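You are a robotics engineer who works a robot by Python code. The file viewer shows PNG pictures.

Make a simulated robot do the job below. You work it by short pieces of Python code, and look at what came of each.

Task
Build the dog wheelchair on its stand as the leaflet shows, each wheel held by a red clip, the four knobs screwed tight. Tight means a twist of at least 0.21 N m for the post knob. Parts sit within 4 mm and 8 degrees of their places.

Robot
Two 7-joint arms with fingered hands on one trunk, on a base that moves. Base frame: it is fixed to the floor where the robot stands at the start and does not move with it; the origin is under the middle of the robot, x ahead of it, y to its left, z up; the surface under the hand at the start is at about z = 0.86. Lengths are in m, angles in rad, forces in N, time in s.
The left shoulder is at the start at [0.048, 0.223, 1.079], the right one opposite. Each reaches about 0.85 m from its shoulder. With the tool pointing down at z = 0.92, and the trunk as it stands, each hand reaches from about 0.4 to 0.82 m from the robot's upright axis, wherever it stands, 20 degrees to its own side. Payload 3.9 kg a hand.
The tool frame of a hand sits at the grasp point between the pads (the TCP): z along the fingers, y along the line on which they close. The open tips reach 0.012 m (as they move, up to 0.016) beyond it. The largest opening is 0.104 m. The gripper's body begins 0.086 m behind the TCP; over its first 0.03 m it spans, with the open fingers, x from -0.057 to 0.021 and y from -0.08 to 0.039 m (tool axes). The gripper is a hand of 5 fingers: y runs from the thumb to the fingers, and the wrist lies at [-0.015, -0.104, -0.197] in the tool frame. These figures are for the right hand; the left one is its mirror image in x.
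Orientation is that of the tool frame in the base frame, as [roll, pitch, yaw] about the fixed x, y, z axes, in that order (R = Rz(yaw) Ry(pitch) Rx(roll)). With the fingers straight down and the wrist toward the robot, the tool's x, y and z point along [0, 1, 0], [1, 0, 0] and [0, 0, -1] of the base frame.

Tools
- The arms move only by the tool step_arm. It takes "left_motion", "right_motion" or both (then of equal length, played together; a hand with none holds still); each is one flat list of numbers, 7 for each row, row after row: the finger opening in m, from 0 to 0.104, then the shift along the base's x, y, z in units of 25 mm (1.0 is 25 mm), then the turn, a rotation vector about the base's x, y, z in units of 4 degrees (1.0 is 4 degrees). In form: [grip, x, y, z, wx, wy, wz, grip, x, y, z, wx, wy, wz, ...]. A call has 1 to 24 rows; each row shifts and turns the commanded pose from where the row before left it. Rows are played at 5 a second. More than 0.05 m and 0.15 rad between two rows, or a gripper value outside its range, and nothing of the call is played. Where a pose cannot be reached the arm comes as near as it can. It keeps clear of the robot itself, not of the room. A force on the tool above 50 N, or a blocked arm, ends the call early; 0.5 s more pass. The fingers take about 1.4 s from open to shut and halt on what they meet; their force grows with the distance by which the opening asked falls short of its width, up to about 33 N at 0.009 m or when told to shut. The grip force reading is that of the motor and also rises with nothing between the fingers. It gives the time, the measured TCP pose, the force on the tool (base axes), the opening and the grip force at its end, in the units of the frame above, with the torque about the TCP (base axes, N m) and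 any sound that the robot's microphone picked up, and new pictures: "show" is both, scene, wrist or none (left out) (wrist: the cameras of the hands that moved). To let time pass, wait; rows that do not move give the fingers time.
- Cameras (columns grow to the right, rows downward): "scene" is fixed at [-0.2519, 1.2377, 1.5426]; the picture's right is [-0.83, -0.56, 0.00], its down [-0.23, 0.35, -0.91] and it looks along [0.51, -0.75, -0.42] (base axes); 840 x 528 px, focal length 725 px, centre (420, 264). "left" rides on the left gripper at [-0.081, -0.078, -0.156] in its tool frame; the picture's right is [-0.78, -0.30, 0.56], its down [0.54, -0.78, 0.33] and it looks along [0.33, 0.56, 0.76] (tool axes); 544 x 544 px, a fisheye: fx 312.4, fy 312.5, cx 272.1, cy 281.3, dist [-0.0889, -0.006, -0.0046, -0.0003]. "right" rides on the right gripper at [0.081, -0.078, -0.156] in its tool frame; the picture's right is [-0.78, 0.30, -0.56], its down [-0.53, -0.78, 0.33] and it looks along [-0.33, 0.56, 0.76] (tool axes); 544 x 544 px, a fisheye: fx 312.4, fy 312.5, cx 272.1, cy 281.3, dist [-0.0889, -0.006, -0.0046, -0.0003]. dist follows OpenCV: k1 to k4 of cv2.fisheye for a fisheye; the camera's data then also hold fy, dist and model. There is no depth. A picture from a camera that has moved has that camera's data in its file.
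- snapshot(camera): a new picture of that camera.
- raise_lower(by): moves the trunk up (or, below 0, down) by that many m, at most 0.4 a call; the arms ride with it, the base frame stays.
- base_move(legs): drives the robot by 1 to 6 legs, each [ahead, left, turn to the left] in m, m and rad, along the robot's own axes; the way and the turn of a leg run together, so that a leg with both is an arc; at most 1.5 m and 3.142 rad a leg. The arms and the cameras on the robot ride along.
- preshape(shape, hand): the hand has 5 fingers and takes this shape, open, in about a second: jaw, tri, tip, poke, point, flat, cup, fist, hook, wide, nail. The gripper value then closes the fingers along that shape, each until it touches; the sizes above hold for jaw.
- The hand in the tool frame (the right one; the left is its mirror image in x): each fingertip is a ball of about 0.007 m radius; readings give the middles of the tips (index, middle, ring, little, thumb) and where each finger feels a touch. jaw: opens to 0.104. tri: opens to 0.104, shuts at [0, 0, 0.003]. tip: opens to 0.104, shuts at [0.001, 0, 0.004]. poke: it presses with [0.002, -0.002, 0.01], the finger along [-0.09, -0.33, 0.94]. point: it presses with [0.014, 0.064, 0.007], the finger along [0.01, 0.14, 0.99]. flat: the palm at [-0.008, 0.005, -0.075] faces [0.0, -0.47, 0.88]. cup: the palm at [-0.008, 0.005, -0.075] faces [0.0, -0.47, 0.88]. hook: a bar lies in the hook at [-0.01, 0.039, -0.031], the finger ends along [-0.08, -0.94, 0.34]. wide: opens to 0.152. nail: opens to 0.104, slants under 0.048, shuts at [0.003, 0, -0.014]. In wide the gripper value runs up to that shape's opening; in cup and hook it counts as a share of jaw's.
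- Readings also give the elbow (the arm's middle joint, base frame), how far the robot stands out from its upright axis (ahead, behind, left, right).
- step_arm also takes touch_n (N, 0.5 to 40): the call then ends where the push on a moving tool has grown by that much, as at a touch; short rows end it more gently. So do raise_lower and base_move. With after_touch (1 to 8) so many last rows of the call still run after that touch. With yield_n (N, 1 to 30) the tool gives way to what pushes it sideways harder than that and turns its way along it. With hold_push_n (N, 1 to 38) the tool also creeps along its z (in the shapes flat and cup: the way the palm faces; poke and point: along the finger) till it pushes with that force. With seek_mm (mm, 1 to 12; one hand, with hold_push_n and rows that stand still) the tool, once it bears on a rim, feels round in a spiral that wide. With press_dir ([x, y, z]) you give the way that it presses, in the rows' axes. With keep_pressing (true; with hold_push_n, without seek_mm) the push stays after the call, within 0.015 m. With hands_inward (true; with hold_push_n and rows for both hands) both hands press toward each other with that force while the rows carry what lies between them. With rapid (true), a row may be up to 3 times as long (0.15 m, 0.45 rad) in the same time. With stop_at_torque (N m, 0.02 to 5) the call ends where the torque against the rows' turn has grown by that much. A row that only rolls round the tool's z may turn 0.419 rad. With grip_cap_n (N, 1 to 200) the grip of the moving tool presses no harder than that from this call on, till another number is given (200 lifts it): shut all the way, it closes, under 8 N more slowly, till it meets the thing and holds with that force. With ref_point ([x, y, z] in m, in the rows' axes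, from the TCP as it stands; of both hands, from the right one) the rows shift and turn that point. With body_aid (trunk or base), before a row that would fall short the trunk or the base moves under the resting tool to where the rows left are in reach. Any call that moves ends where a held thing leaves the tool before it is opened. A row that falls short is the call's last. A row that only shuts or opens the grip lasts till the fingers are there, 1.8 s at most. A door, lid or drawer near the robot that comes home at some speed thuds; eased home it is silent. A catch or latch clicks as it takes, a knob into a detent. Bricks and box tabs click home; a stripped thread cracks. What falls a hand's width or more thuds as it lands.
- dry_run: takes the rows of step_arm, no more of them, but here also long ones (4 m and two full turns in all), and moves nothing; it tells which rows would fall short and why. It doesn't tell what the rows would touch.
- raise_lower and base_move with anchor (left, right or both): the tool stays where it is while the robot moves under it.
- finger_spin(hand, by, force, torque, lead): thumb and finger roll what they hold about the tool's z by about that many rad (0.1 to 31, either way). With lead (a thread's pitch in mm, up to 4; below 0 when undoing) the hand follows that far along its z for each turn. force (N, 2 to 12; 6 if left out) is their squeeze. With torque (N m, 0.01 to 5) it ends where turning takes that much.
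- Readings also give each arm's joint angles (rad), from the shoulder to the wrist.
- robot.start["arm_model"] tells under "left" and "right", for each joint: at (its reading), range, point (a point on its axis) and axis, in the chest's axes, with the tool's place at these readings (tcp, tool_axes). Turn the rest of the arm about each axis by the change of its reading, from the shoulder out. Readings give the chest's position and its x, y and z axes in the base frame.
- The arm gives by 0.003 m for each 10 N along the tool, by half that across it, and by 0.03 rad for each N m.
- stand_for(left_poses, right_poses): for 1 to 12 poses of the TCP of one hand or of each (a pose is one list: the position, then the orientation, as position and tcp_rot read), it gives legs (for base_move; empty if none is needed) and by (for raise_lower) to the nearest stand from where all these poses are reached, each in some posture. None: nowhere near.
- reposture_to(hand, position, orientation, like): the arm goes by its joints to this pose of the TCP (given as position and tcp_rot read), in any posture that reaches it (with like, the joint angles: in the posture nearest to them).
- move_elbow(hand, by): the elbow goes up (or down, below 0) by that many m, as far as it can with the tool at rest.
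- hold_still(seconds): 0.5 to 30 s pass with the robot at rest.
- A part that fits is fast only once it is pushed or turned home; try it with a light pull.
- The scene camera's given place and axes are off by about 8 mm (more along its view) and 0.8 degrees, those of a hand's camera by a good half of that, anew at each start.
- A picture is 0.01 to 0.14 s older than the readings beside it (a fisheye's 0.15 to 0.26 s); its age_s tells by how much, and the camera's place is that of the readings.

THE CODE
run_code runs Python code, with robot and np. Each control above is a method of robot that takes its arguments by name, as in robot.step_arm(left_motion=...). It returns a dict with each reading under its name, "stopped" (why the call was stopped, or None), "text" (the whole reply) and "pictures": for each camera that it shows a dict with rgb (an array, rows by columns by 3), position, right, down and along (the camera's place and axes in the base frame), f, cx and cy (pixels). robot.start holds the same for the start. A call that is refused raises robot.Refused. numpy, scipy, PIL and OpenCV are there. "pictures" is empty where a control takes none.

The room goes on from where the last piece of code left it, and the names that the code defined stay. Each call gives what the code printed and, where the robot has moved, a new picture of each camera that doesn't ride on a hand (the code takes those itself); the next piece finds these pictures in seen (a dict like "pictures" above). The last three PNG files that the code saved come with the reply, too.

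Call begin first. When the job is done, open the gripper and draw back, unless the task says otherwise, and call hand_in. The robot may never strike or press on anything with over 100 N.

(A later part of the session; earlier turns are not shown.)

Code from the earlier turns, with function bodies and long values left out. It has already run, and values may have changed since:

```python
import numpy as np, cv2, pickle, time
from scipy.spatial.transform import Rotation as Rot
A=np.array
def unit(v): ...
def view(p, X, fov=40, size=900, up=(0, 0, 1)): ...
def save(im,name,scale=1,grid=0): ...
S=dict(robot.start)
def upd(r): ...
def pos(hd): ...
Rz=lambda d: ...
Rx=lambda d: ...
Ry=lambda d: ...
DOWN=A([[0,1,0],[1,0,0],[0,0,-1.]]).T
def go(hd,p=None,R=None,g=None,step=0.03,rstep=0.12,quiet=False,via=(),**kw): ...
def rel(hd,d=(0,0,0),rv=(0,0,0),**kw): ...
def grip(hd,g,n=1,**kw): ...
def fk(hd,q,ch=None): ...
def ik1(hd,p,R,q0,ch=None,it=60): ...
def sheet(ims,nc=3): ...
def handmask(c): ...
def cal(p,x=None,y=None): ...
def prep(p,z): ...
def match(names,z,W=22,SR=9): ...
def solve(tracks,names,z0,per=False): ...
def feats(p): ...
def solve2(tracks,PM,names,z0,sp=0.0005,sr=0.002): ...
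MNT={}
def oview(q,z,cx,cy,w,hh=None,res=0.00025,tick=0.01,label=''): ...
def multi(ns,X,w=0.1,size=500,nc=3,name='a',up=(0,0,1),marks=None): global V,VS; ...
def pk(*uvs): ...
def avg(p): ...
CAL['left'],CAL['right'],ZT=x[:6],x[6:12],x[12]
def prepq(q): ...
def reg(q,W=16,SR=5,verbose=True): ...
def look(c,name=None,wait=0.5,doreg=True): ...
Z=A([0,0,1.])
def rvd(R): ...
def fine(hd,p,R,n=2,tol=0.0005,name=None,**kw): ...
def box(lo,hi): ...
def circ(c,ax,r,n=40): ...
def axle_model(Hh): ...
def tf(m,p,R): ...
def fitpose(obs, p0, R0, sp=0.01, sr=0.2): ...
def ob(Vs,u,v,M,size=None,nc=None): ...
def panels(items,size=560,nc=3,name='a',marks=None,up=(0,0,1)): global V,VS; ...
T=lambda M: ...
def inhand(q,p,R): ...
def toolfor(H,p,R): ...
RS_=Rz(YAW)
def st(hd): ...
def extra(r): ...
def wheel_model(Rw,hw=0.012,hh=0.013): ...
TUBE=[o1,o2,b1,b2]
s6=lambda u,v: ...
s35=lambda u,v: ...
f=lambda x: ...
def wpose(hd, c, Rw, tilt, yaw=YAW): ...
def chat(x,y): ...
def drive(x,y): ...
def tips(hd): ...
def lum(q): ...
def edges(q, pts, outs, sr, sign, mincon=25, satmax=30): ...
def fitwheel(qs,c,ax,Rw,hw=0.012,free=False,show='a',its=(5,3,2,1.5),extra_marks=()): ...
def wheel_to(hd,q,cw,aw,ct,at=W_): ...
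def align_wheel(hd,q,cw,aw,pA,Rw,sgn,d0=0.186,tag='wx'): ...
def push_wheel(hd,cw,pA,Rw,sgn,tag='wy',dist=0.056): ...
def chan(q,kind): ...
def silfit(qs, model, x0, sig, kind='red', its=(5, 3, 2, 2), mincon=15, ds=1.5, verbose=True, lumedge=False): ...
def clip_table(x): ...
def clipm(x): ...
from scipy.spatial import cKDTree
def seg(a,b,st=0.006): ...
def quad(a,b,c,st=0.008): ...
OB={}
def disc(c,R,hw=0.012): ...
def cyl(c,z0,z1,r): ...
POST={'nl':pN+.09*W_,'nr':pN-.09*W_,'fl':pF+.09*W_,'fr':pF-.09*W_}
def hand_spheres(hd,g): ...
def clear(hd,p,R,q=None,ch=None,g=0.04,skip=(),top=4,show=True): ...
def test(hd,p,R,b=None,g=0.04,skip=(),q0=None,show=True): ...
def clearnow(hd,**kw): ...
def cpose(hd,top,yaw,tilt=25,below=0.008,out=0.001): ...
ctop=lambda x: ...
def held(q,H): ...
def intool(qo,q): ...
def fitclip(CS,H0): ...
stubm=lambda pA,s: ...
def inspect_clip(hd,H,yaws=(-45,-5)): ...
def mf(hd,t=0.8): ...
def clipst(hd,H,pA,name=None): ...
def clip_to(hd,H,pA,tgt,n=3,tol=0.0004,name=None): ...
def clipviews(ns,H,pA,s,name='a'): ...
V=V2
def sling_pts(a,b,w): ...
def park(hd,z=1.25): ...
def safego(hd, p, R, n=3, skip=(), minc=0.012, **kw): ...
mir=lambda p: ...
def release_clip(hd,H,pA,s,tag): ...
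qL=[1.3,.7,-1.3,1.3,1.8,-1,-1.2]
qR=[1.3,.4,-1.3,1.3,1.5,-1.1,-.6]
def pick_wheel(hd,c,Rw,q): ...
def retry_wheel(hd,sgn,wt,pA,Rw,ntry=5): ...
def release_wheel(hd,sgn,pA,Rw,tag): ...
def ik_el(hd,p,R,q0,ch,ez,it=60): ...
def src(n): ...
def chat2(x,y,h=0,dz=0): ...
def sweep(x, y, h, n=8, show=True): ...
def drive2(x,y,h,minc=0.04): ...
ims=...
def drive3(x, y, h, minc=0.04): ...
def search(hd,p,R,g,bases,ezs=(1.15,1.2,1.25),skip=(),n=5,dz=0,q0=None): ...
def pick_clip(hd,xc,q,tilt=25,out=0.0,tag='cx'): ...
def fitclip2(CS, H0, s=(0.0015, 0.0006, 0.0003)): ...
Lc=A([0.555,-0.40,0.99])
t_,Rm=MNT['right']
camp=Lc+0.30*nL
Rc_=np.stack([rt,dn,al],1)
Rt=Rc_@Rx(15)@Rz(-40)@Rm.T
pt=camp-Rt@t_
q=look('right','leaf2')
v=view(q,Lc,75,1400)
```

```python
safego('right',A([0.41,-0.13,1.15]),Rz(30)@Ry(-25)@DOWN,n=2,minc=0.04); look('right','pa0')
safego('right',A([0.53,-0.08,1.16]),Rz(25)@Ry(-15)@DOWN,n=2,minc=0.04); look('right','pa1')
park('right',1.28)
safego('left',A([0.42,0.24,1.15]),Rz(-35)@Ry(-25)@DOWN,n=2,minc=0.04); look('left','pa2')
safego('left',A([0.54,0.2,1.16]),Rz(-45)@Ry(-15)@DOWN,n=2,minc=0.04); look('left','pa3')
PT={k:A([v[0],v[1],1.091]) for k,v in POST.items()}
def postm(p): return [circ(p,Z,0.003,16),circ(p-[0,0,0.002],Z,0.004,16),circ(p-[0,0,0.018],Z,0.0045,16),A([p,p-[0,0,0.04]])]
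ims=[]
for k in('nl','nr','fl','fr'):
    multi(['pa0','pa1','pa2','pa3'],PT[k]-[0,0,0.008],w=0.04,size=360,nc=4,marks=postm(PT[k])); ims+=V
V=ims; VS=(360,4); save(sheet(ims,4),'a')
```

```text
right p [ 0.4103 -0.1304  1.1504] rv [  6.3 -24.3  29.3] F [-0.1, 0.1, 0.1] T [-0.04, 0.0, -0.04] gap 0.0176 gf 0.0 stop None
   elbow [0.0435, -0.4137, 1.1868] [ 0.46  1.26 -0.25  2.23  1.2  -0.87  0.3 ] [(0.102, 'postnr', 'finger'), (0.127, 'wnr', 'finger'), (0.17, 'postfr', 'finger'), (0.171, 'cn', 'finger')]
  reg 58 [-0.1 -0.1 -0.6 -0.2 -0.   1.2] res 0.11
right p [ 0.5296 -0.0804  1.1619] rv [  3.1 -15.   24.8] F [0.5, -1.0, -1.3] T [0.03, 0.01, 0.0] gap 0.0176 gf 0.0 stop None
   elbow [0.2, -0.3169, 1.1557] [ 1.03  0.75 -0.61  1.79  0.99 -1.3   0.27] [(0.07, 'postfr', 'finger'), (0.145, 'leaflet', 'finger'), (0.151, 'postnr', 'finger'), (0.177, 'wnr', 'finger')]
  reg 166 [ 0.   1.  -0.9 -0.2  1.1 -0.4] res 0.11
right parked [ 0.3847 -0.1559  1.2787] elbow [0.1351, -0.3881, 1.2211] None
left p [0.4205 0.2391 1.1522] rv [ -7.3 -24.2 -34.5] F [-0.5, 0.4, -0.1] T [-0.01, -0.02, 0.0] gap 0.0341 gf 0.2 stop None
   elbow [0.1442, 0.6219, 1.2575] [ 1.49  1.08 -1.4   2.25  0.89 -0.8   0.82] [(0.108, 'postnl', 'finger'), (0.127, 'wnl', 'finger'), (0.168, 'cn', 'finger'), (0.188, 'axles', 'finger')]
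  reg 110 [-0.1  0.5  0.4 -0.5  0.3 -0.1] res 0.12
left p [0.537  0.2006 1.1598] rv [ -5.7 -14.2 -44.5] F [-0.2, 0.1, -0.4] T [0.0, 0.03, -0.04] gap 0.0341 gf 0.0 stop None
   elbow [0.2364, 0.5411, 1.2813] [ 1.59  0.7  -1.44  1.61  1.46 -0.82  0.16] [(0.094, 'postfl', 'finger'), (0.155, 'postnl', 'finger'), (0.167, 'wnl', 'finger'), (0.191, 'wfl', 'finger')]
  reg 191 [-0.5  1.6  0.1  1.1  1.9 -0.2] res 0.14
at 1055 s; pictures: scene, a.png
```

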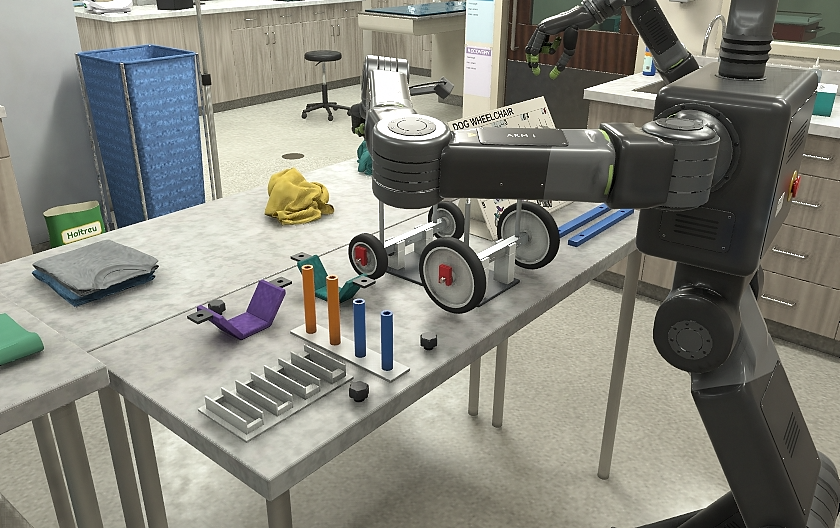

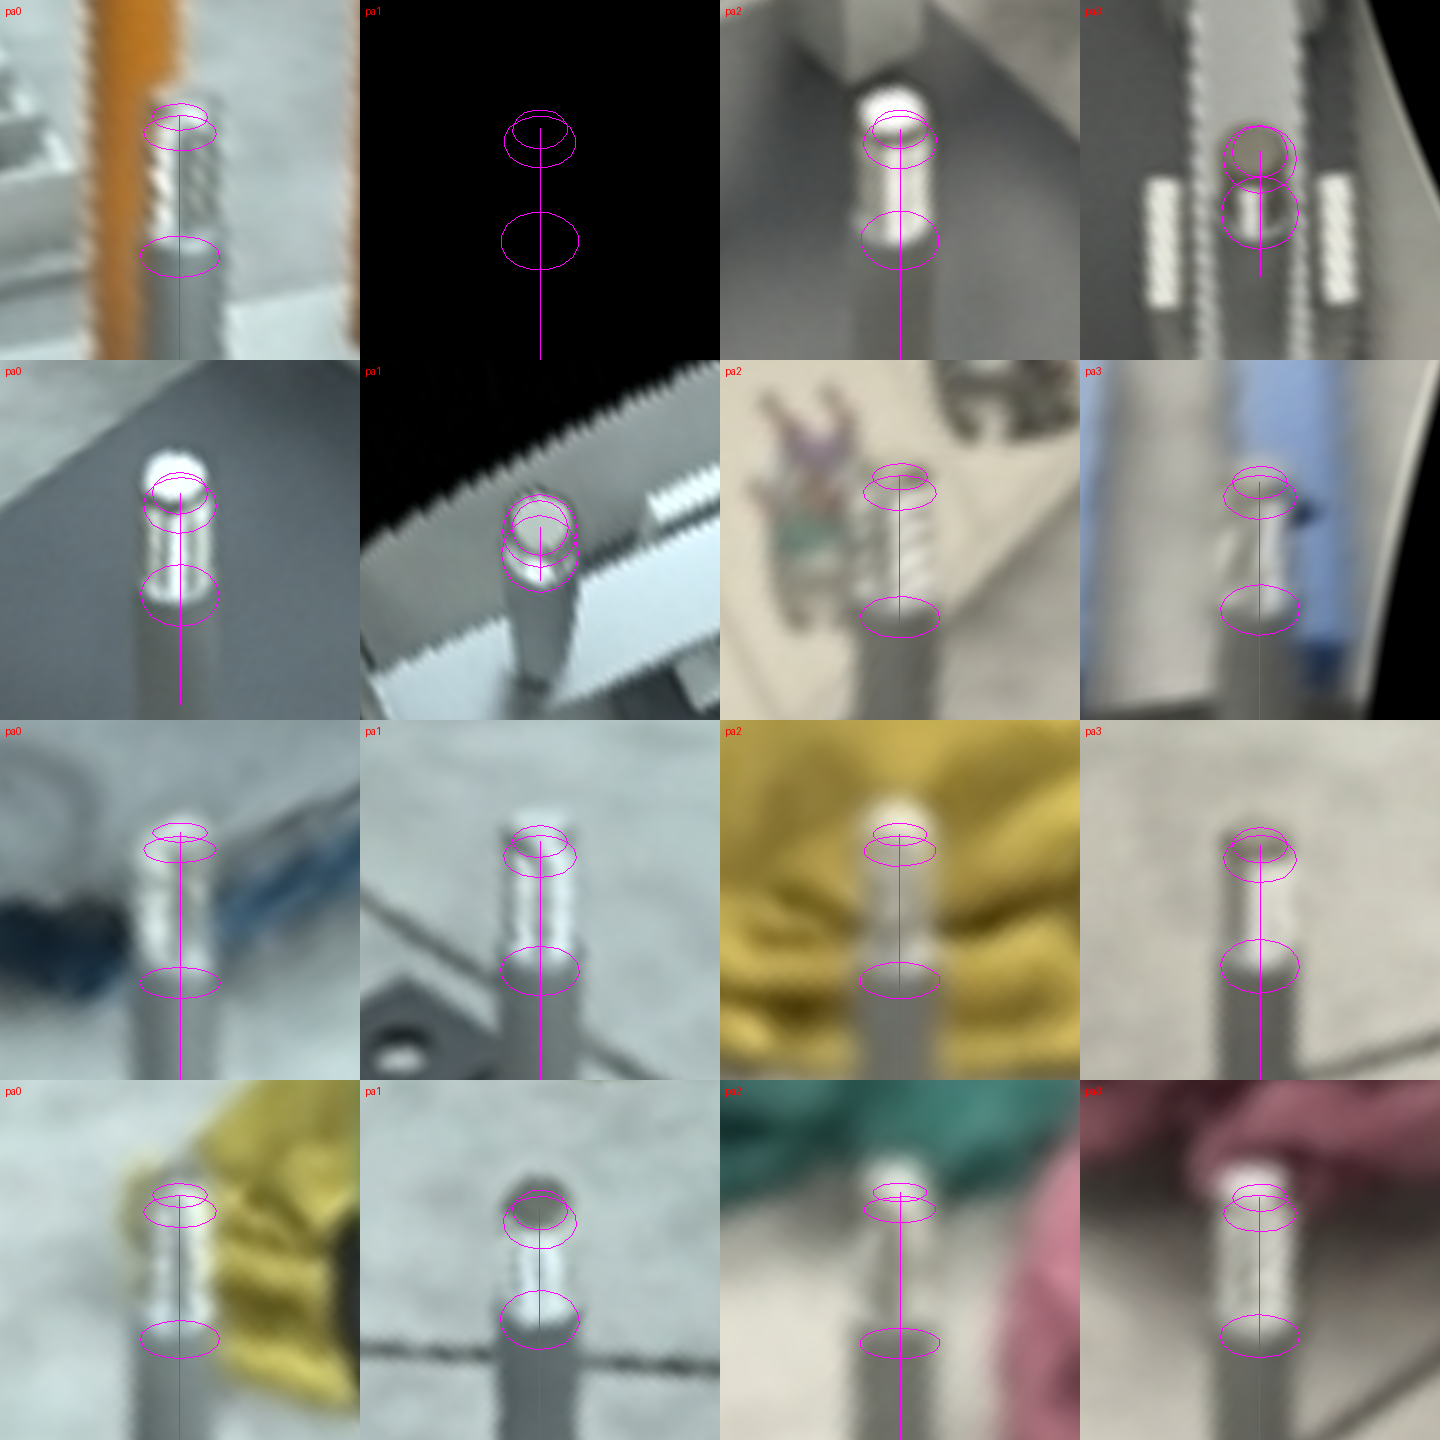

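```python
PT['nl']=pk((184,105),(893,110),(1257,150))
PT['nr']=pk((176,477),(538,522),(897,468),(1258,470))
PT['fl']=pk((175,823),(539,826),(897,815),(1254,837))
PT['fr']=pk((180,1183),(537,1202),(897,1176),(1254,1181))
for k in PT: print(k,(RS_.T@(PT[k]-POST[k])*1000).round(1))
print(np.linalg.norm(PT['nl']-PT['fl']),np.linalg.norm(PT['nr']-PT['fr']),np.linalg.norm(PT['nl']-PT['nr']),np.linalg.norm(PT['fl']-PT['fr']))
print(TUBE)
_t=np.linspace(0,2*np.pi,24,endpoint=False); CIRC=np.stack([np.cos(_t),np.sin(_t),0*_t],1)
def tubeV(top,bot,r=0.009):
    a=unit(A(top)-A(bot)); R=Rot.align_vectors([a],[Z])[0].as_matrix(); c=r*CIRC@R.T
    return np.vstack([c+top,c+bot])
def tubem(top,bot,r=0.009):
    a=A(top)-A(bot); return [circ(top,a,r),circ(top,a,0.0055),circ(bot,a,r),circ(bot,a,0.0055)]
Rtu=Rz(-35)@DOWN
T0=A(TUBE[0]); 
safego('left',T0+[0,0,0.17],Rtu,n=2,minc=0.03); look('left','t0a')
safego('left',T0+[0,0,0.03],Rtu,n=2,minc=0.02,step=0.02,skip=('tube0',)); q=look('left','t0b'); tips('left')
ims=[]
for n in('t0a','t0b'):
    multi([n],T0-[0,0,0.05],w=0.13,size=700,nc=1,marks=tubem(T0,[T0[0],T0[1],ZT+0.004])); ims+=V
save(sheet(ims,2),'a')
```

```text
[0.3851 0.1406 1.0927] [3.6, 5.9, 3.8]
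[ 0.3666 -0.0383  1.0928] [3.5, 5.5, 4.2, 2.5]
[0.6037 0.1191 1.0926] [5.6, 2.1, 6.4, 3.1]
[ 0.5861 -0.0603  1.0926] [2.6, 4.9, 2.3, 4.7]
nl [  0.6   0.2 149.7]
nr [ -0.    0.4 149.8]
fl [  0.1   0.5 176.1]
fr [  0.3   0.2 176.1]
0.219708926936025 0.22056775974581394 0.17984436048070349 0.18028883047613337
[array([0.5603, 0.3944, 0.993 ]), array([0.4974, 0.4005, 0.993 ]), array([0.4349, 0.4064, 0.9688]), array([0.3722, 0.413 , 0.9687])]
left p [0.5591 0.3978 1.1601] rv [  0.3  -0.3 -35.1] F [-0.3, -0.1, -0.1] T [-0.01, 0.0, 0.0] gap 0.0341 gf 0.1 stop None
   elbow [0.2067, 0.5755, 1.2914] [ 1.66  0.85 -1.43  1.29  1.68 -1.15 -0.18] [(0.158, 'tube0', 'finger'), (0.166, 'tube1', 'finger'), (0.209, 'tube2', 'finger'), (0.233, 'purple', 'finger')]
  reg 327 [ 0.5  1.5 -0.9  0.5  1.8  1.1] res 0.13
left p [0.564  0.3945 1.0232] rv [  0.1   0.2 -34.8] F [0.5, 0.0, -1.1] T [-0.05, -0.01, 0.01] gap 0.0341 gf 0.0 stop None
   elbow [0.2001, 0.575, 1.2385] [ 1.43  0.84 -1.49  1.3   1.61 -0.88 -0.22] [(0.036, 'tube1', 'finger'), (0.1, 'tube2', 'finger'), (0.102, 'purple', 'finger'), (0.126, 'teal', 'finger')]
  reg 183 [-0.6 -1.   0.3  0.7  0.3  0.4] res 0.10
   tips [[-0.0093, 0.0236, 0.0049], [0.0086, 0.0247, 0.0036], [0.0007, -0.0256, 0.0028]] touch [[0.0054, 0.0275, 0.0109], [0.0062, -0.0301, 0.0084]]
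at 1062 s; pictures: scene, a.png
```

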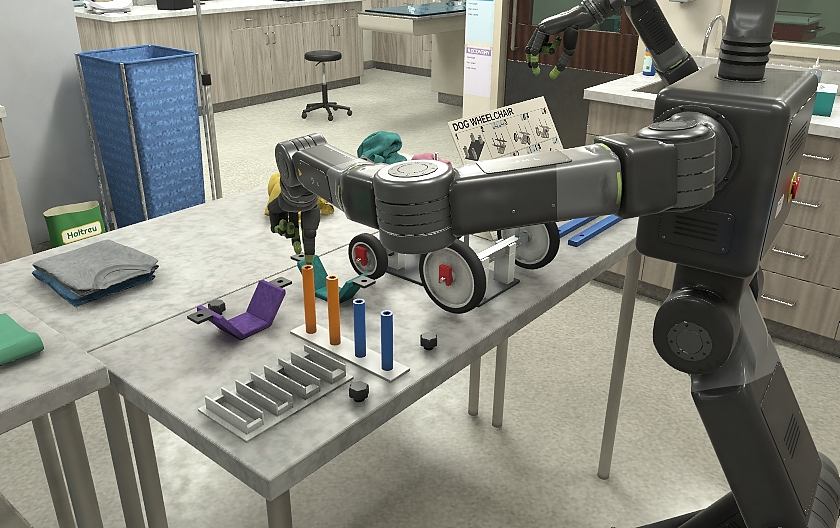

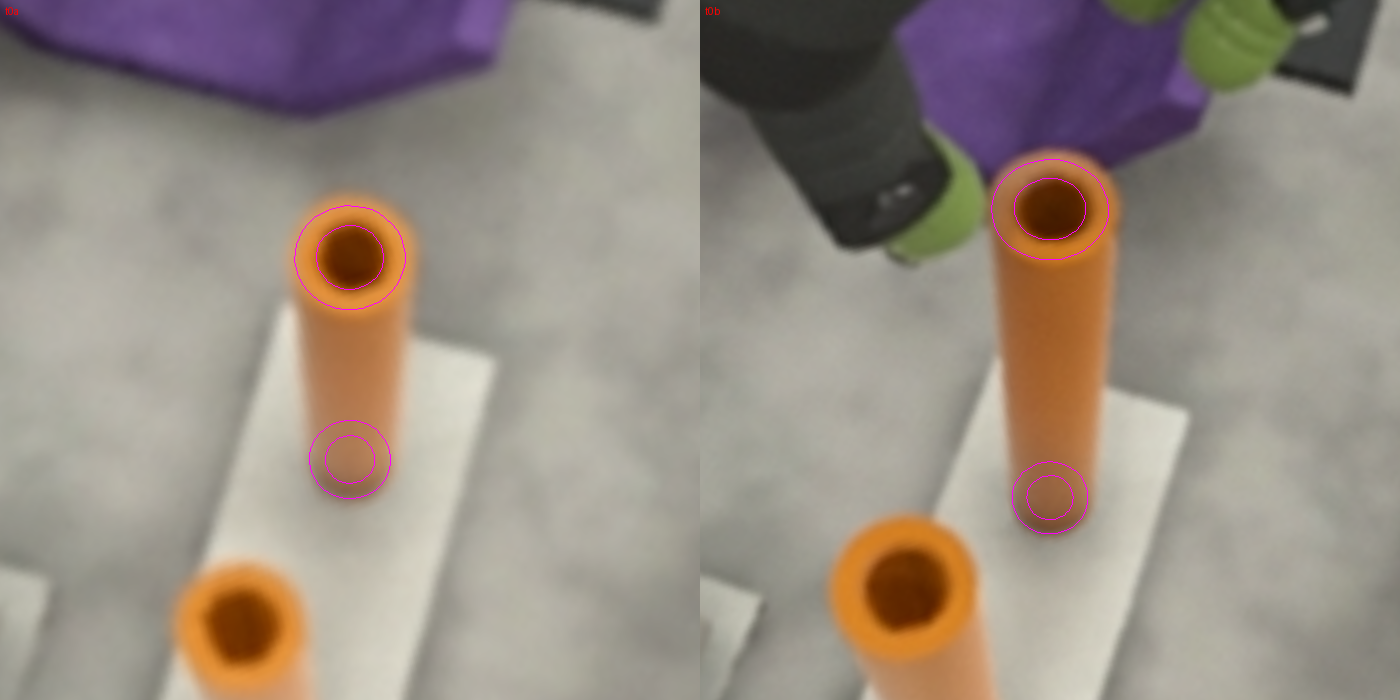

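```python
def pick_tube(hd,T,q,R,tag,below=0.015):
    p=A(T)-[0,0,below-0.003]-0.0005*R[:,1]
    r=rel(hd,p+[0,0,0.018]-q['TP'],rvd(R@q['TR'].T),step=0.006,touch_n=2,quiet=True); assert not r['stopped']
    q=look(hd); r=rel(hd,p-q['TP'],rvd(R@q['TR'].T),step=0.005,touch_n=2,quiet=True); assert not r['stopped']
    q=fine(hd,p,R,n=1,tol=0.0007,name=tag+'c')
    grip(hd,0.0,n=3,grip_cap_n=9); tips(hd)
    r=rel(hd,[0,0,0.03],step=0.003,touch_n=3); 
    if r['stopped']: return q
    r=rel(hd,[0,0,0.06],step=0.005,touch_n=3); tips(hd)
    return q
q=pick_tube('left',T0,q,Rtu,'t0'); q2=look('left','t0d'); qs_=look('scene',wait=0)
d=q2['TP']-q['TP']
multi([q2,qs_],T0+d-[0,0,0.07],w=0.22,size=700,nc=2,marks=tubem(T0+d,A([T0[0],T0[1],ZT+0.004])+d,0.01))
```

```text
reg 183 [-1.   0.3  0.5  1.   0.3  0.6] res 0.11
  reg 150 [-0.2 -0.5  0.8  0.3 -0.2 -0.3] res 0.11
  err mm [ 0.  -0.4 -0.5] deg [0.22 0.22 0.24]
left p [0.5599 0.3955 0.9812] rv [ -0.1  -0.2 -35.2] F [1.2, 0.7, -0.2] T [-0.01, 0.04, 0.02] gap 0.0119 gf 7.2 stop None
   tips [[-0.0094, 0.0104, 0.004], [0.0079, 0.0123, 0.004], [-0.0002, -0.0147, 0.0033]] touch [[-0.0067, 0.0065, 0.0041], [0.0065, 0.0076, 0.0033], [-0.0008, -0.0093, 0.0029]]
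left p [0.5601 0.3948 1.0103] rv [  0.1   0.  -35.2] F [-0.6, 0.6, -1.5] T [0.03, 0.02, 0.0] gap 0.0118 gf 8.9 stop None
left p [0.56   0.3953 1.0704] rv [  0.1   0.  -35.2] F [-0.7, -0.9, -1.5] T [-0.06, 0.02, -0.01] gap 0.0126 gf 8.8 stop None
   tips [[-0.0087, 0.0115, 0.0043], [0.0096, 0.0118, 0.0025], [-0.0002, -0.0147, 0.0033]] touch [[-0.0068, 0.0076, 0.0038], [0.0069, 0.0076, 0.0033], [-0.0006, -0.0101, 0.0022]]
  reg 196 [-0.5 -0.2  0.5  1.9  1.  -0.8] res 0.09
at 1073 s; pictures: scene, a.png
```

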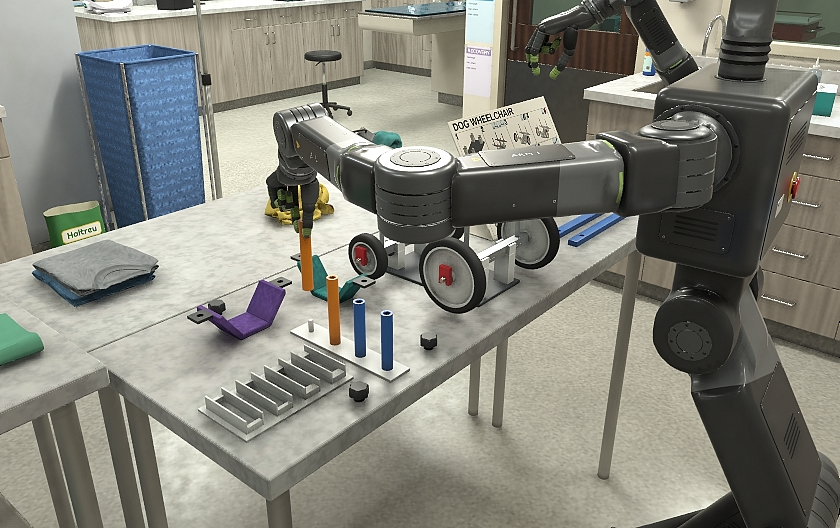

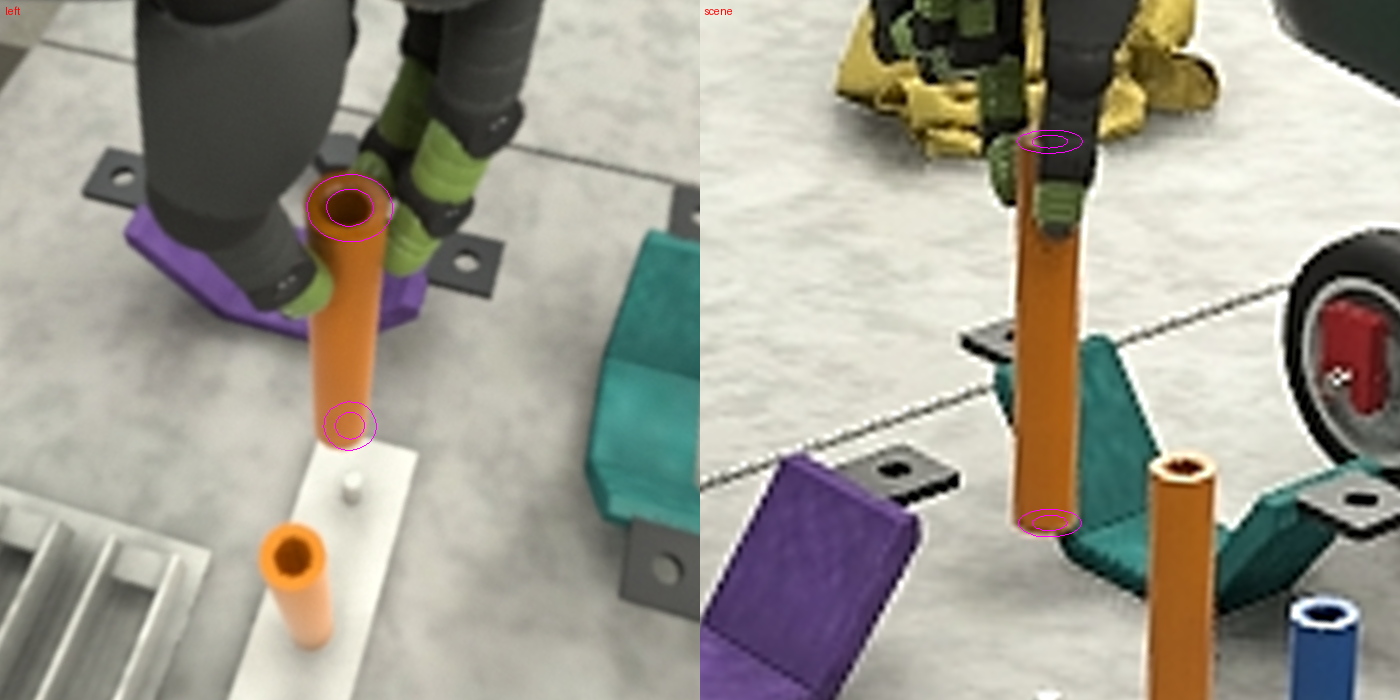

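```python
OB.pop('tube0')
def armsph(hd,p,R,q,g,ch=None):
    C,r=hand_spheres(hd,g); C=C@R.T+p
    pts=fk(hd,q,ch)[2]; F=np.vstack([seg(pts[5],pts[3],0.03),seg(pts[3],pts[1],0.04)])
    return np.vstack([C,F]),np.r_[r,np.full(len(F),0.06)]
def los(c,X,C,r):
    d=X-c; L=np.linalg.norm(d); d=d/L; t=np.clip((C-c)@d,0.035,L); return (np.linalg.norm(c+t[:,None]*d-C,axis=1)-r)
def observer(oh,targets,others,avoid_dir=None,n=2500,g=0.02,seed=0,dist=0.2,zr=(1.12,1.28),minc=0.04,extra=None):
    # others: list of (C,r) sphere sets of the working arm; first one also blocks the view
    rng=np.random.default_rng(seed); t_,Rm=MNT[oh]; s=1 if oh=='right' else -1; X=np.mean(targets,0); out=[]
    Co=np.vstack([o[0] for o in others]); ro=np.concatenate([o[1] for o in others]); C0,r0=hand_spheres(oh,g); obs=cKDTree(np.vstack(list(OB.values())+([extra] if extra is not None else [])))
    for i in range(n):
        R=Rz(s*rng.uniform(-10,100))@Ry(rng.uniform(-55,0))@Rx(rng.uniform(-20,20))@DOWN
        p=A([X[0]+rng.uniform(-0.22,0.08),X[1]-s*rng.uniform(-0.05,0.3),rng.uniform(*zr)])
        cp=p+R@t_; ax=(R@Rm)[:,2]; ok=True
        for T in targets:
            if unit(T-cp)@ax<np.cos(np.radians(42)): ok=False
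        if not ok or ax[2]>-0.3: continue
        C=C0@R.T+p
        if min(los(cp,T,C[:-9],r0[:-9]).min() for T in targets)<0.006: continue
        if min(los(cp,T,*others[0]).min() for T in targets)<0.004: continue
        if (obs.query(C)[0]-r0).min()<minc: continue
        if (np.linalg.norm(C[:,None]-Co[None],axis=2)-r0[:,None]-ro[None]).min()<0.035: continue
        v=unit(X-cp); sc=-abs(np.linalg.norm(X-cp)-dist)*4-abs(v[2]+0.5)
        if avoid_dir is not None: sc+=abs(np.cross(unit(v*[1,1,0]),unit(A(avoid_dir)*[1,1,0]))[2])
        out.append((sc,p,R))
    out.sort(key=lambda o:-o[0])
    for sc,p,R in out[:40]:
        q,err,mar,pts=ik1(oh,p,R,qR if oh=='right' else qL)
        if err>0.001 or mar<0.3: continue
        if clear(oh,p,R,q,None,g,show=False)[0][0]<minc: continue
        C,r=armsph(oh,p,R,q,g)
        if (np.linalg.norm(C[:,None]-Co[None],axis=2)-r[:,None]-ro[None]).min()<0.03: continue
        print('observer',oh,p.round(3),rvd(R@DOWN.T).round(0),'cam-target',(p+R@t_-X).round(2),'score %.2f'%sc,len(out)); return p,R
    print('no observer',len(out))
def tube_obs(k,R,L):
    p=PT[k]+[0,0,0.008+L-0.012]; oth=[]
    for dz in(0,-0.08,-0.17):
        q=ik1('left',p+[0,0,dz],R,qL)[0]; oth.append(armsph('left',p+[0,0,dz],R,q,0.03))
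    return observer('right',[PT[k],PT[k]+[0,0,0.05]],oth,avoid_dir=R@MNT['left'][0],extra=cyl(PT[k],1.09,1.24,0.01))
OBS={k:tube_obs(k,Rtu,0.13 if k[0]=='f' else 0.106) for k in('fr','fl','nr','nl')}
rel('left',[0,0,0.18],step=0.02,quiet=True)
safego('left',PT['fr']+[0,0,0.145],Rtu,n=3,minc=0.03,step=0.02); tips('left')
```

```text
observer right [ 0.582 -0.157  1.181] [ 11. -24.  71.] cam-target [-0.13 -0.19  0.16] score 0.29 535
observer right [ 0.664 -0.02   1.162] [ 29. -23.  50.] cam-target [-0.07 -0.23  0.15] score 0.54 560
observer right [ 0.435 -0.112  1.174] [ 37. -18.  86.] cam-target [ 0.02 -0.23  0.15] score 0.65 580
observer right [0.454 0.067 1.174] [ 37. -18.  86.] cam-target [ 0.02 -0.23  0.15] score 0.65 572
NOT GOING 3 0.08490089150708335 [(0.134, 'postfr', 'finger'), (0.181, 'leaflet', 'finger'), (0.217, 'postfl', 'finger'), (0.223, 'postnl', 'upper')]
Traceback (most recent call last):
  File "code142", line 43, in <module>
    safego('left',PT['fr']+[0,0,0.145],Rtu,n=3,minc=0.03,step=0.02); tips('left')
    ~~~~~~^^^^^^^^^^^^^^^^^^^^^^^^^^^^^^^^^^^^^^^^^^^^^^^^^^^^^^^^^
  File "code72", line 16, in safego
    if err>0.003 or c[0][0]<-0.002 or (big and big[0][0]<minc): print('NOT GOING',k,err,c[:4]); raise RuntimeError('clearance')
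                                                                                                ^^^^^^^^^^^^^^^^^^^^^^^^^^^^^^^
RuntimeError: clearance
at 1081 s; pictures: scene
```

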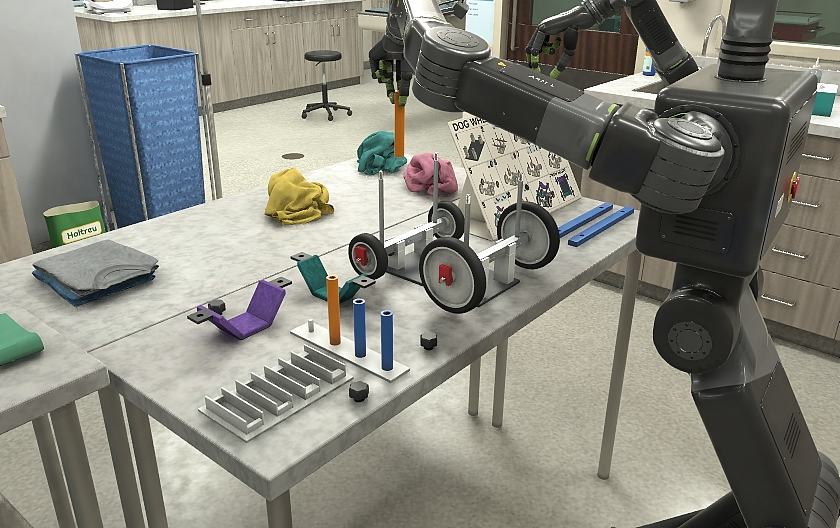

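```python
st('left')
for b in[(0.03,0.0),(0.0,0.0),(0.0,-0.05)]:
    for k in PT:
        for dz in(0.145,-0.045):
            q_,e,m,_=ik1('left',PT[k]+[0,0,dz],Rtu,qL,chat2(*b)); print(b,k,dz,round(e,3),round(m,2),end=' | ')
    print()
rel('left',[-0.03,0.05,0.02],quiet=True,step=0.02)
drive2(0.01,-0.01,0); tips('left')
OBS={k:tube_obs(k,Rtu,0.13 if k[0]=='f' else 0.106) for k in('fr','fl')}
```

```text
left p [0.5775 0.0904 1.2392] rv [ -0.    0.1 -34.8] F [0.2, -0.4, -1.1] T [0.0, 0.02, 0.02] gap 0.0105 gf 8.8 stop None
(0.03, 0.0) nl 0.145 0.0 0.28 | (0.03, 0.0) nl -0.045 0.0 0.12 | (0.03, 0.0) nr 0.145 0.0 0.42 | (0.03, 0.0) nr -0.045 0.0 0.27 | (0.03, 0.0) fl 0.145 0.0 0.74 | (0.03, 0.0) fl -0.045 0.0 1.0 | (0.03, 0.0) fr 0.145 0.0 0.59 | (0.03, 0.0) fr -0.045 0.0 0.64 | 
(0.0, 0.0) nl 0.145 0.0 0.37 | (0.0, 0.0) nl -0.045 0.0 0.22 | (0.0, 0.0) nr 0.145 0.0 0.5 | (0.0, 0.0) nr -0.045 0.0 0.36 | (0.0, 0.0) fl 0.145 0.0 0.74 | (0.0, 0.0) fl -0.045 0.0 0.98 | (0.0, 0.0) fr 0.145 0.0 0.53 | (0.0, 0.0) fr -0.045 0.0 0.59 | 
(0.0, -0.05) nl 0.145 0.0 0.39 | (0.0, -0.05) nl -0.045 0.0 0.24 | (0.0, -0.05) nr 0.145 0.0 0.42 | (0.0, -0.05) nr -0.045 0.0 0.27 | (0.0, -0.05) fl 0.145 0.0 0.72 | (0.0, -0.05) fl -0.045 0.0 1.02 | (0.0, -0.05) fr 0.145 0.0 0.67 | (0.0, -0.05) fr -0.045 0.0 0.72 | 
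{'left': ((0.162, 'postfl', 'finger'), [-0.03, 0.1, 0.0]), 'right': ((0.21, 'postnr', 'finger'), [-0.03, 0.12, 0.15])}
base [0.0112, -0.0069, 0.003] None
   tips [[-0.0087, 0.0115, 0.0043], [0.009, 0.0125, 0.0029], [-0.0002, -0.0147, 0.0033]] touch [[-0.0066, 0.0066, 0.0037], [0.0075, 0.0079, 0.0043], [0.0003, -0.01, 0.0038]]
observer right [ 0.565 -0.166  1.129] [17.  7. 79.] cam-target [-0.07 -0.19  0.17] score 0.45 537
observer right [0.669 0.005 1.128] [-7. -9. 80.] cam-target [-0.05 -0.18  0.14] score 0.65 560
at 1084 s; pictures: scene
```

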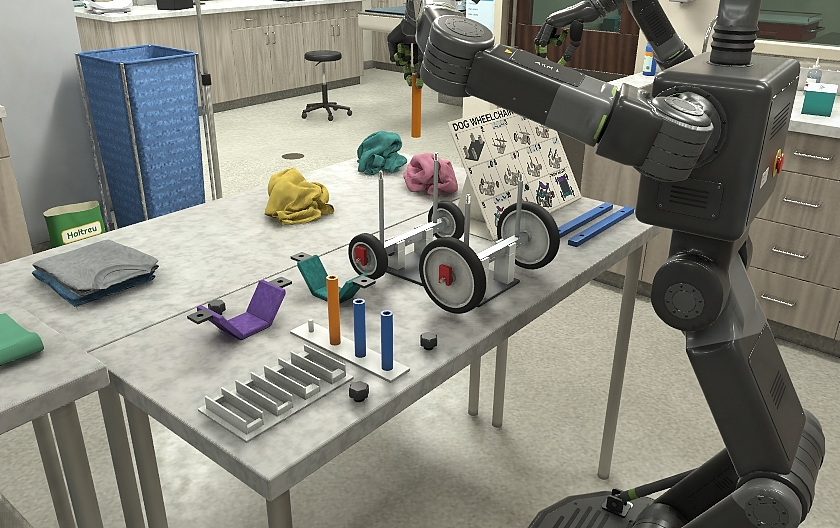

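```python
def tube_obs(k,R,L,seed=0):
    p=PT[k]+[0,0,0.008+L-0.012]; oth=[]
    for dz in(0,-0.08,-0.17):
        q=ik1('left',p+[0,0,dz],R,qL)[0]; oth.append(armsph('left',p+[0,0,dz],R,q,0.03))
    return observer('right',[PT[k],PT[k]+[0,0,0.05]],oth,avoid_dir=R@MNT['left'][0],extra=cyl(PT[k],1.09,1.24,0.01),zr=(1.165,1.26),minc=0.05,seed=seed)
def fit_tube(qs,top,bot,kind,L=None,show='a',tip=None):
    L0=np.linalg.norm(A(top)-A(bot))
    def mod(x): 
        b=bot+x[:3]; a=unit(top+[x[3],x[4],0]+[0,0,x[2]]-b); return tubeV(b+a*(L0+x[5]),b,0.0098+x[6])
    x=silfit(qs,mod,np.zeros(7),[.004,.004,.002,.002,.002,.001,.0005],kind=kind,its=(9,5,3,2),ds=2)
    b=bot+x[:3]; a=unit(top+[x[3],x[4],0]+[0,0,x[2]]-b); t=b+a*(L0+x[5])
    mk=tubem(t,b,0.0098)+(postm(tip) if tip is not None else [])
    ims=[]
    for X,w in((b+[0,0,-0.005],0.07),((t+b)/2,0.17)):
        multi(qs,X,w=w,size=480,nc=len(qs),marks=mk); ims+=V
    save(sheet(ims,len(ims)),show); return t,b
L=0.130
safego('left',PT['fr']+[0,0,0.02+L-0.012],Rtu,n=1,minc=0.03,step=0.015)
po,Ro=tube_obs('fr',Rtu,L)
safego('right',po+[-0.03,-0.05,0.08],Ro,n=2,minc=0.04); safego('right',po,Ro,n=1,minc=0.04,step=0.02)
q=look('left','t0e'); qo=look('right','t0eo')
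top=q['TP']+[0,0,0.012]; t,b=fit_tube([q,qo],top,top-[0,0,L],'orange',tip=PT['fr']); print('bottom-tip',((b-PT['fr'])*1000).round(1),'top-bottom',((t-b)*1000).round(1))
```

```text
left p [ 0.5864 -0.0573  1.2328] rv [ -0.1   0.2 -34.9] F [0.8, 0.2, -1.6] T [-0.02, 0.01, 0.01] gap 0.012 gf 9.2 stop None
   elbow [0.3299, 0.257, 1.3604] [ 1.84  0.18 -1.48  1.16  1.51 -1.2   0.42] [(0.127, 'postfr', 'finger'), (0.177, 'leaflet', 'finger'), (0.212, 'postfl', 'finger'), (0.22, 'postnl', 'upper')]
observer right [ 0.571 -0.158  1.179] [ 28. -23.  82.] cam-target [-0.1  -0.24  0.16] score 0.42 569
right p [ 0.5363 -0.2059  1.2589] rv [ 27.8 -22.4  82. ] F [0.3, 0.4, -0.1] T [-0.02, -0.01, 0.02] gap 0.0176 gf 0.0 stop None
   elbow [0.295, -0.3947, 1.1991] [ 1.24  0.55 -0.35  1.1   1.9  -1.73 -0.84] [(0.159, 'leaflet', 'finger'), (0.21, 'postfr', 'finger'), (0.254, 'railB', 'upper'), (0.261, 'railA', 'upper')]
right p [ 0.5749 -0.1598  1.1804] rv [ 27.5 -22.4  81.7] F [-0.2, -0.6, 0.2] T [0.01, 0.02, -0.01] gap 0.0176 gf 0.1 stop None
   elbow [0.3004, -0.3622, 1.1666] [ 1.16  0.44 -0.39  1.    1.8  -1.63 -0.99] [(0.09, 'leaflet', 'finger'), (0.113, 'postfr', 'finger'), (0.202, 'wfr', 'finger'), (0.215, 'railB', 'upper')]
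  reg 200 [ 0.4  0.7 -0.2  0.5 -1.1  0.8] res 0.15
  reg 67 [-0.1 -0.4 -0.6 -1.2 -0.3 -0. ] res 0.14
silfit [-0.0021  0.0015  0.0016 -0.0003  0.0001 -0.0001 -0.0002] n [102, 148] med 0.10
bottom-tip [-1.9  5.7 23.2] top-bottom [  1.8  -1.5 129.9]
at 1092 s; pictures: scene, a.png
```

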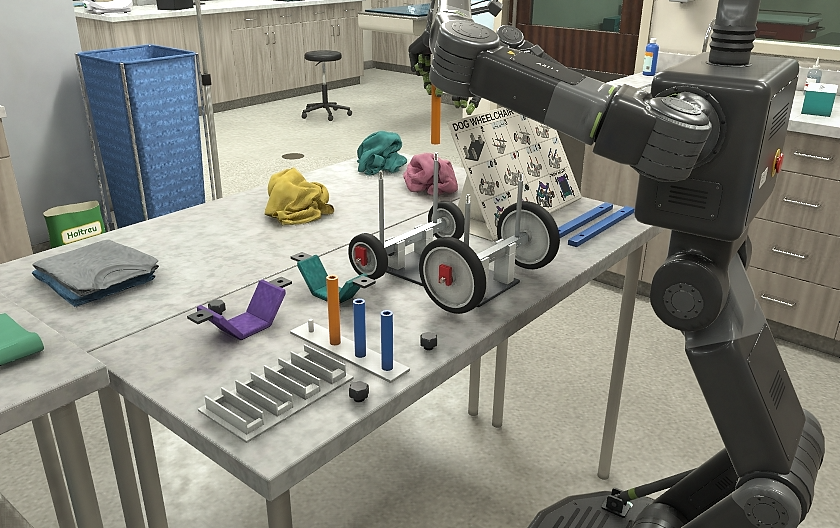

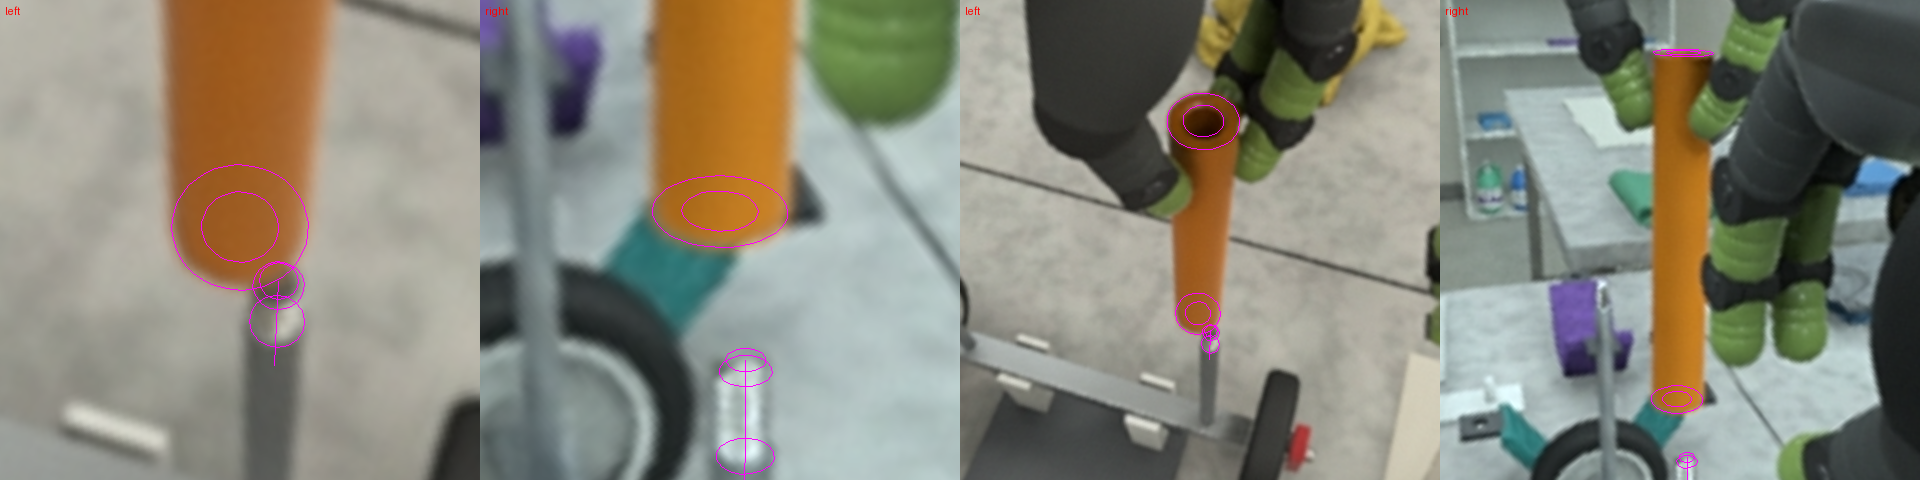

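```python
def align_tube(k,q,t,b,kind,tag,h=0.005,n=4):
    for i in range(n):
        dR=Rot.align_vectors([Z],[unit(t-b)])[0].as_matrix(); tgt=PT[k]+[0,0,h]
        if np.linalg.norm(rvd(dR))<0.35: dR=np.eye(3)
        pt=tgt+dR@(q['TP']-b); L_=np.linalg.norm(t-b)
        r=rel('left',pt-q['TP'],rvd(dR),step=0.005,touch_n=1.5,quiet=True); assert not r['stopped']
        q=look('left',tag); qo=look('right',tag+'o',wait=0)
        t,b=fit_tube([q,qo],tgt+[0,0,L_],tgt,kind,tip=PT[k]); e=b-PT[k]; print('  bottom-tip',(e*1000).round(1),'top-bottom',((t-b)*1000).round(1))
        if np.hypot(*e[:2])<0.0009 and np.hypot(*(t-b)[:2])<0.0018: break
    return q,t,b
q,t,b=align_tube('fr',q,t,b,'orange','t0f')
```

```text
reg 215 [ 0.5  0.4 -0.4  0.6  1.3  1. ] res 0.17
  reg 65 [-0.1 -0.2 -0.6 -1.4 -0.4 -0.9] res 0.14
silfit [ 0.0001  0.0005 -0.001   0.0003  0.0003 -0.     -0.0002] n [104, 127] med 0.12
  bottom-tip [0.1 0.5 4. ] top-bottom [  0.2  -0.2 129.9]
at 1094 s; pictures: scene, a.png
```

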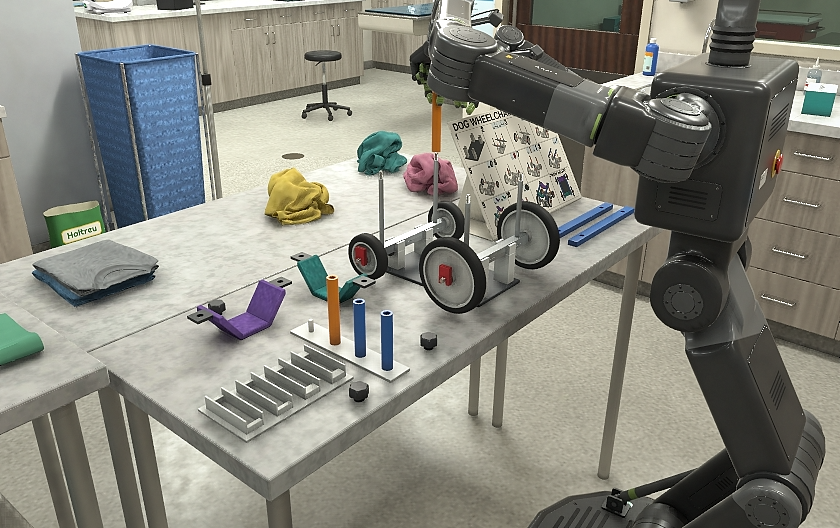

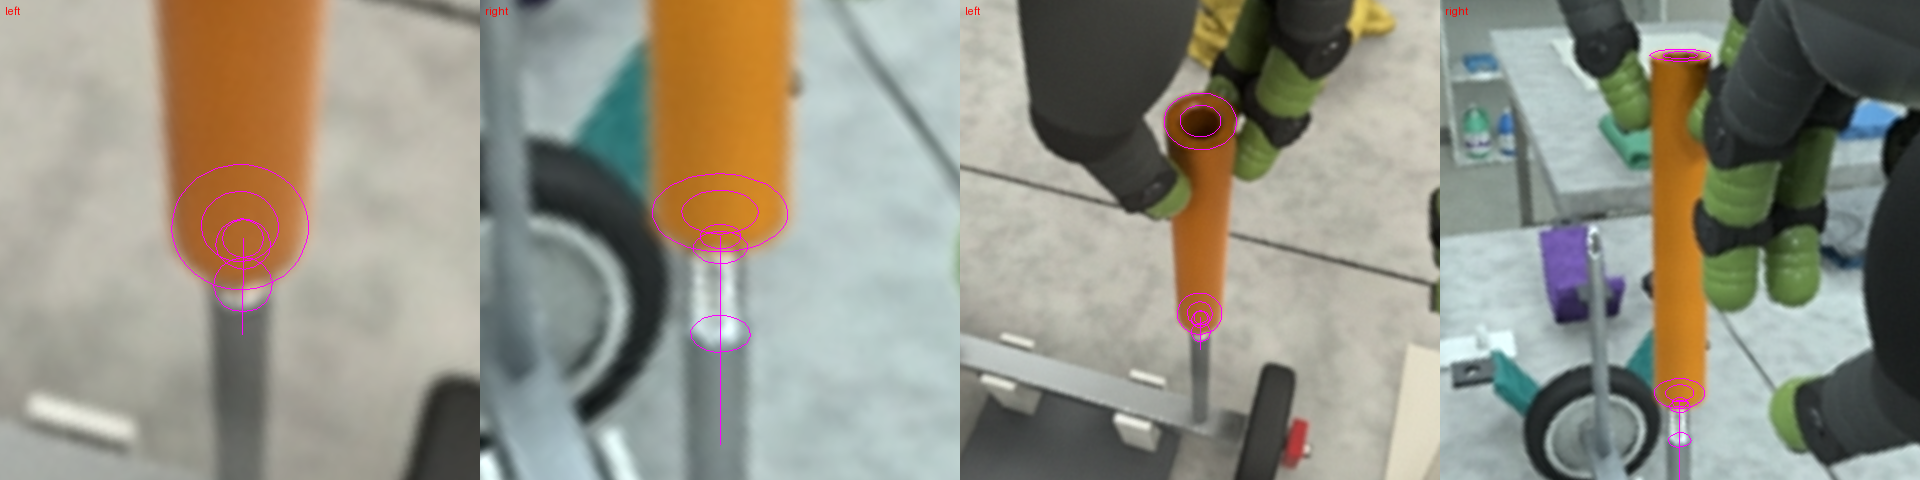

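```python
def slide(hd,dist,step,touch=2.5):
    z0=pos(hd)[2]; r=rel(hd,[0,0,-dist],step=step,touch_n=touch,quiet=True); F=mf(hd,0.6)
    print('  went %.1f of %.1f'%((z0-pos(hd)[2])*1000,dist*1000),'F',F.round(1),'stopped' if r['stopped'] else '',S.get('heard') if 'heard' in r['text'] else ''); return r
z0=pos('left')[2]; zb=b[2]
for d,s in((0.03,0.002),(0.05,0.005),(0.05,0.005),(0.034,0.005)):
    r=slide('left',d,s)
    if r['stopped']: break
print('bottom z',zb-(z0-pos('left')[2])); tips('left')
q=look('left','t0g'); qo=look('right','t0go',wait=0); bb=A([PT['fr'][0],PT['fr'][1],zb-(z0-pos('left')[2])])
multi([q,qo],bb+[0,0,0.08],w=0.22,size=600,nc=2,marks=tubem(bb+[0,0,L],bb,0.0098)+postm(PT['fr']))
```

```text
went 31.5 of 30.0 F [-0.2 -0.  -0.6]  
  went 49.1 of 50.0 F [ 0.1  0.2 -0.9]  
  went 49.4 of 50.0 F [-0.6  1.1 -1.1]  
  went 31.8 of 34.0 F [ 0.  -0.2 -0.7]  
bottom z 0.9347924454508276
   tips [[-0.0087, 0.0115, 0.0043], [0.0089, 0.0123, 0.0026], [0.0, -0.0148, 0.0026]] touch [[-0.0064, 0.0067, 0.0044], [0.0066, 0.008, 0.0032], [-0.0001, -0.0104, 0.0029]]
  reg 98 [ 0.9  0.7  0.6 -0.8  1.4  1.4] res 0.17
  reg 67 [-0.2 -0.3 -0.6 -1.4 -0.3 -0.9] res 0.13
at 1108 s; pictures: scene, a.png
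```

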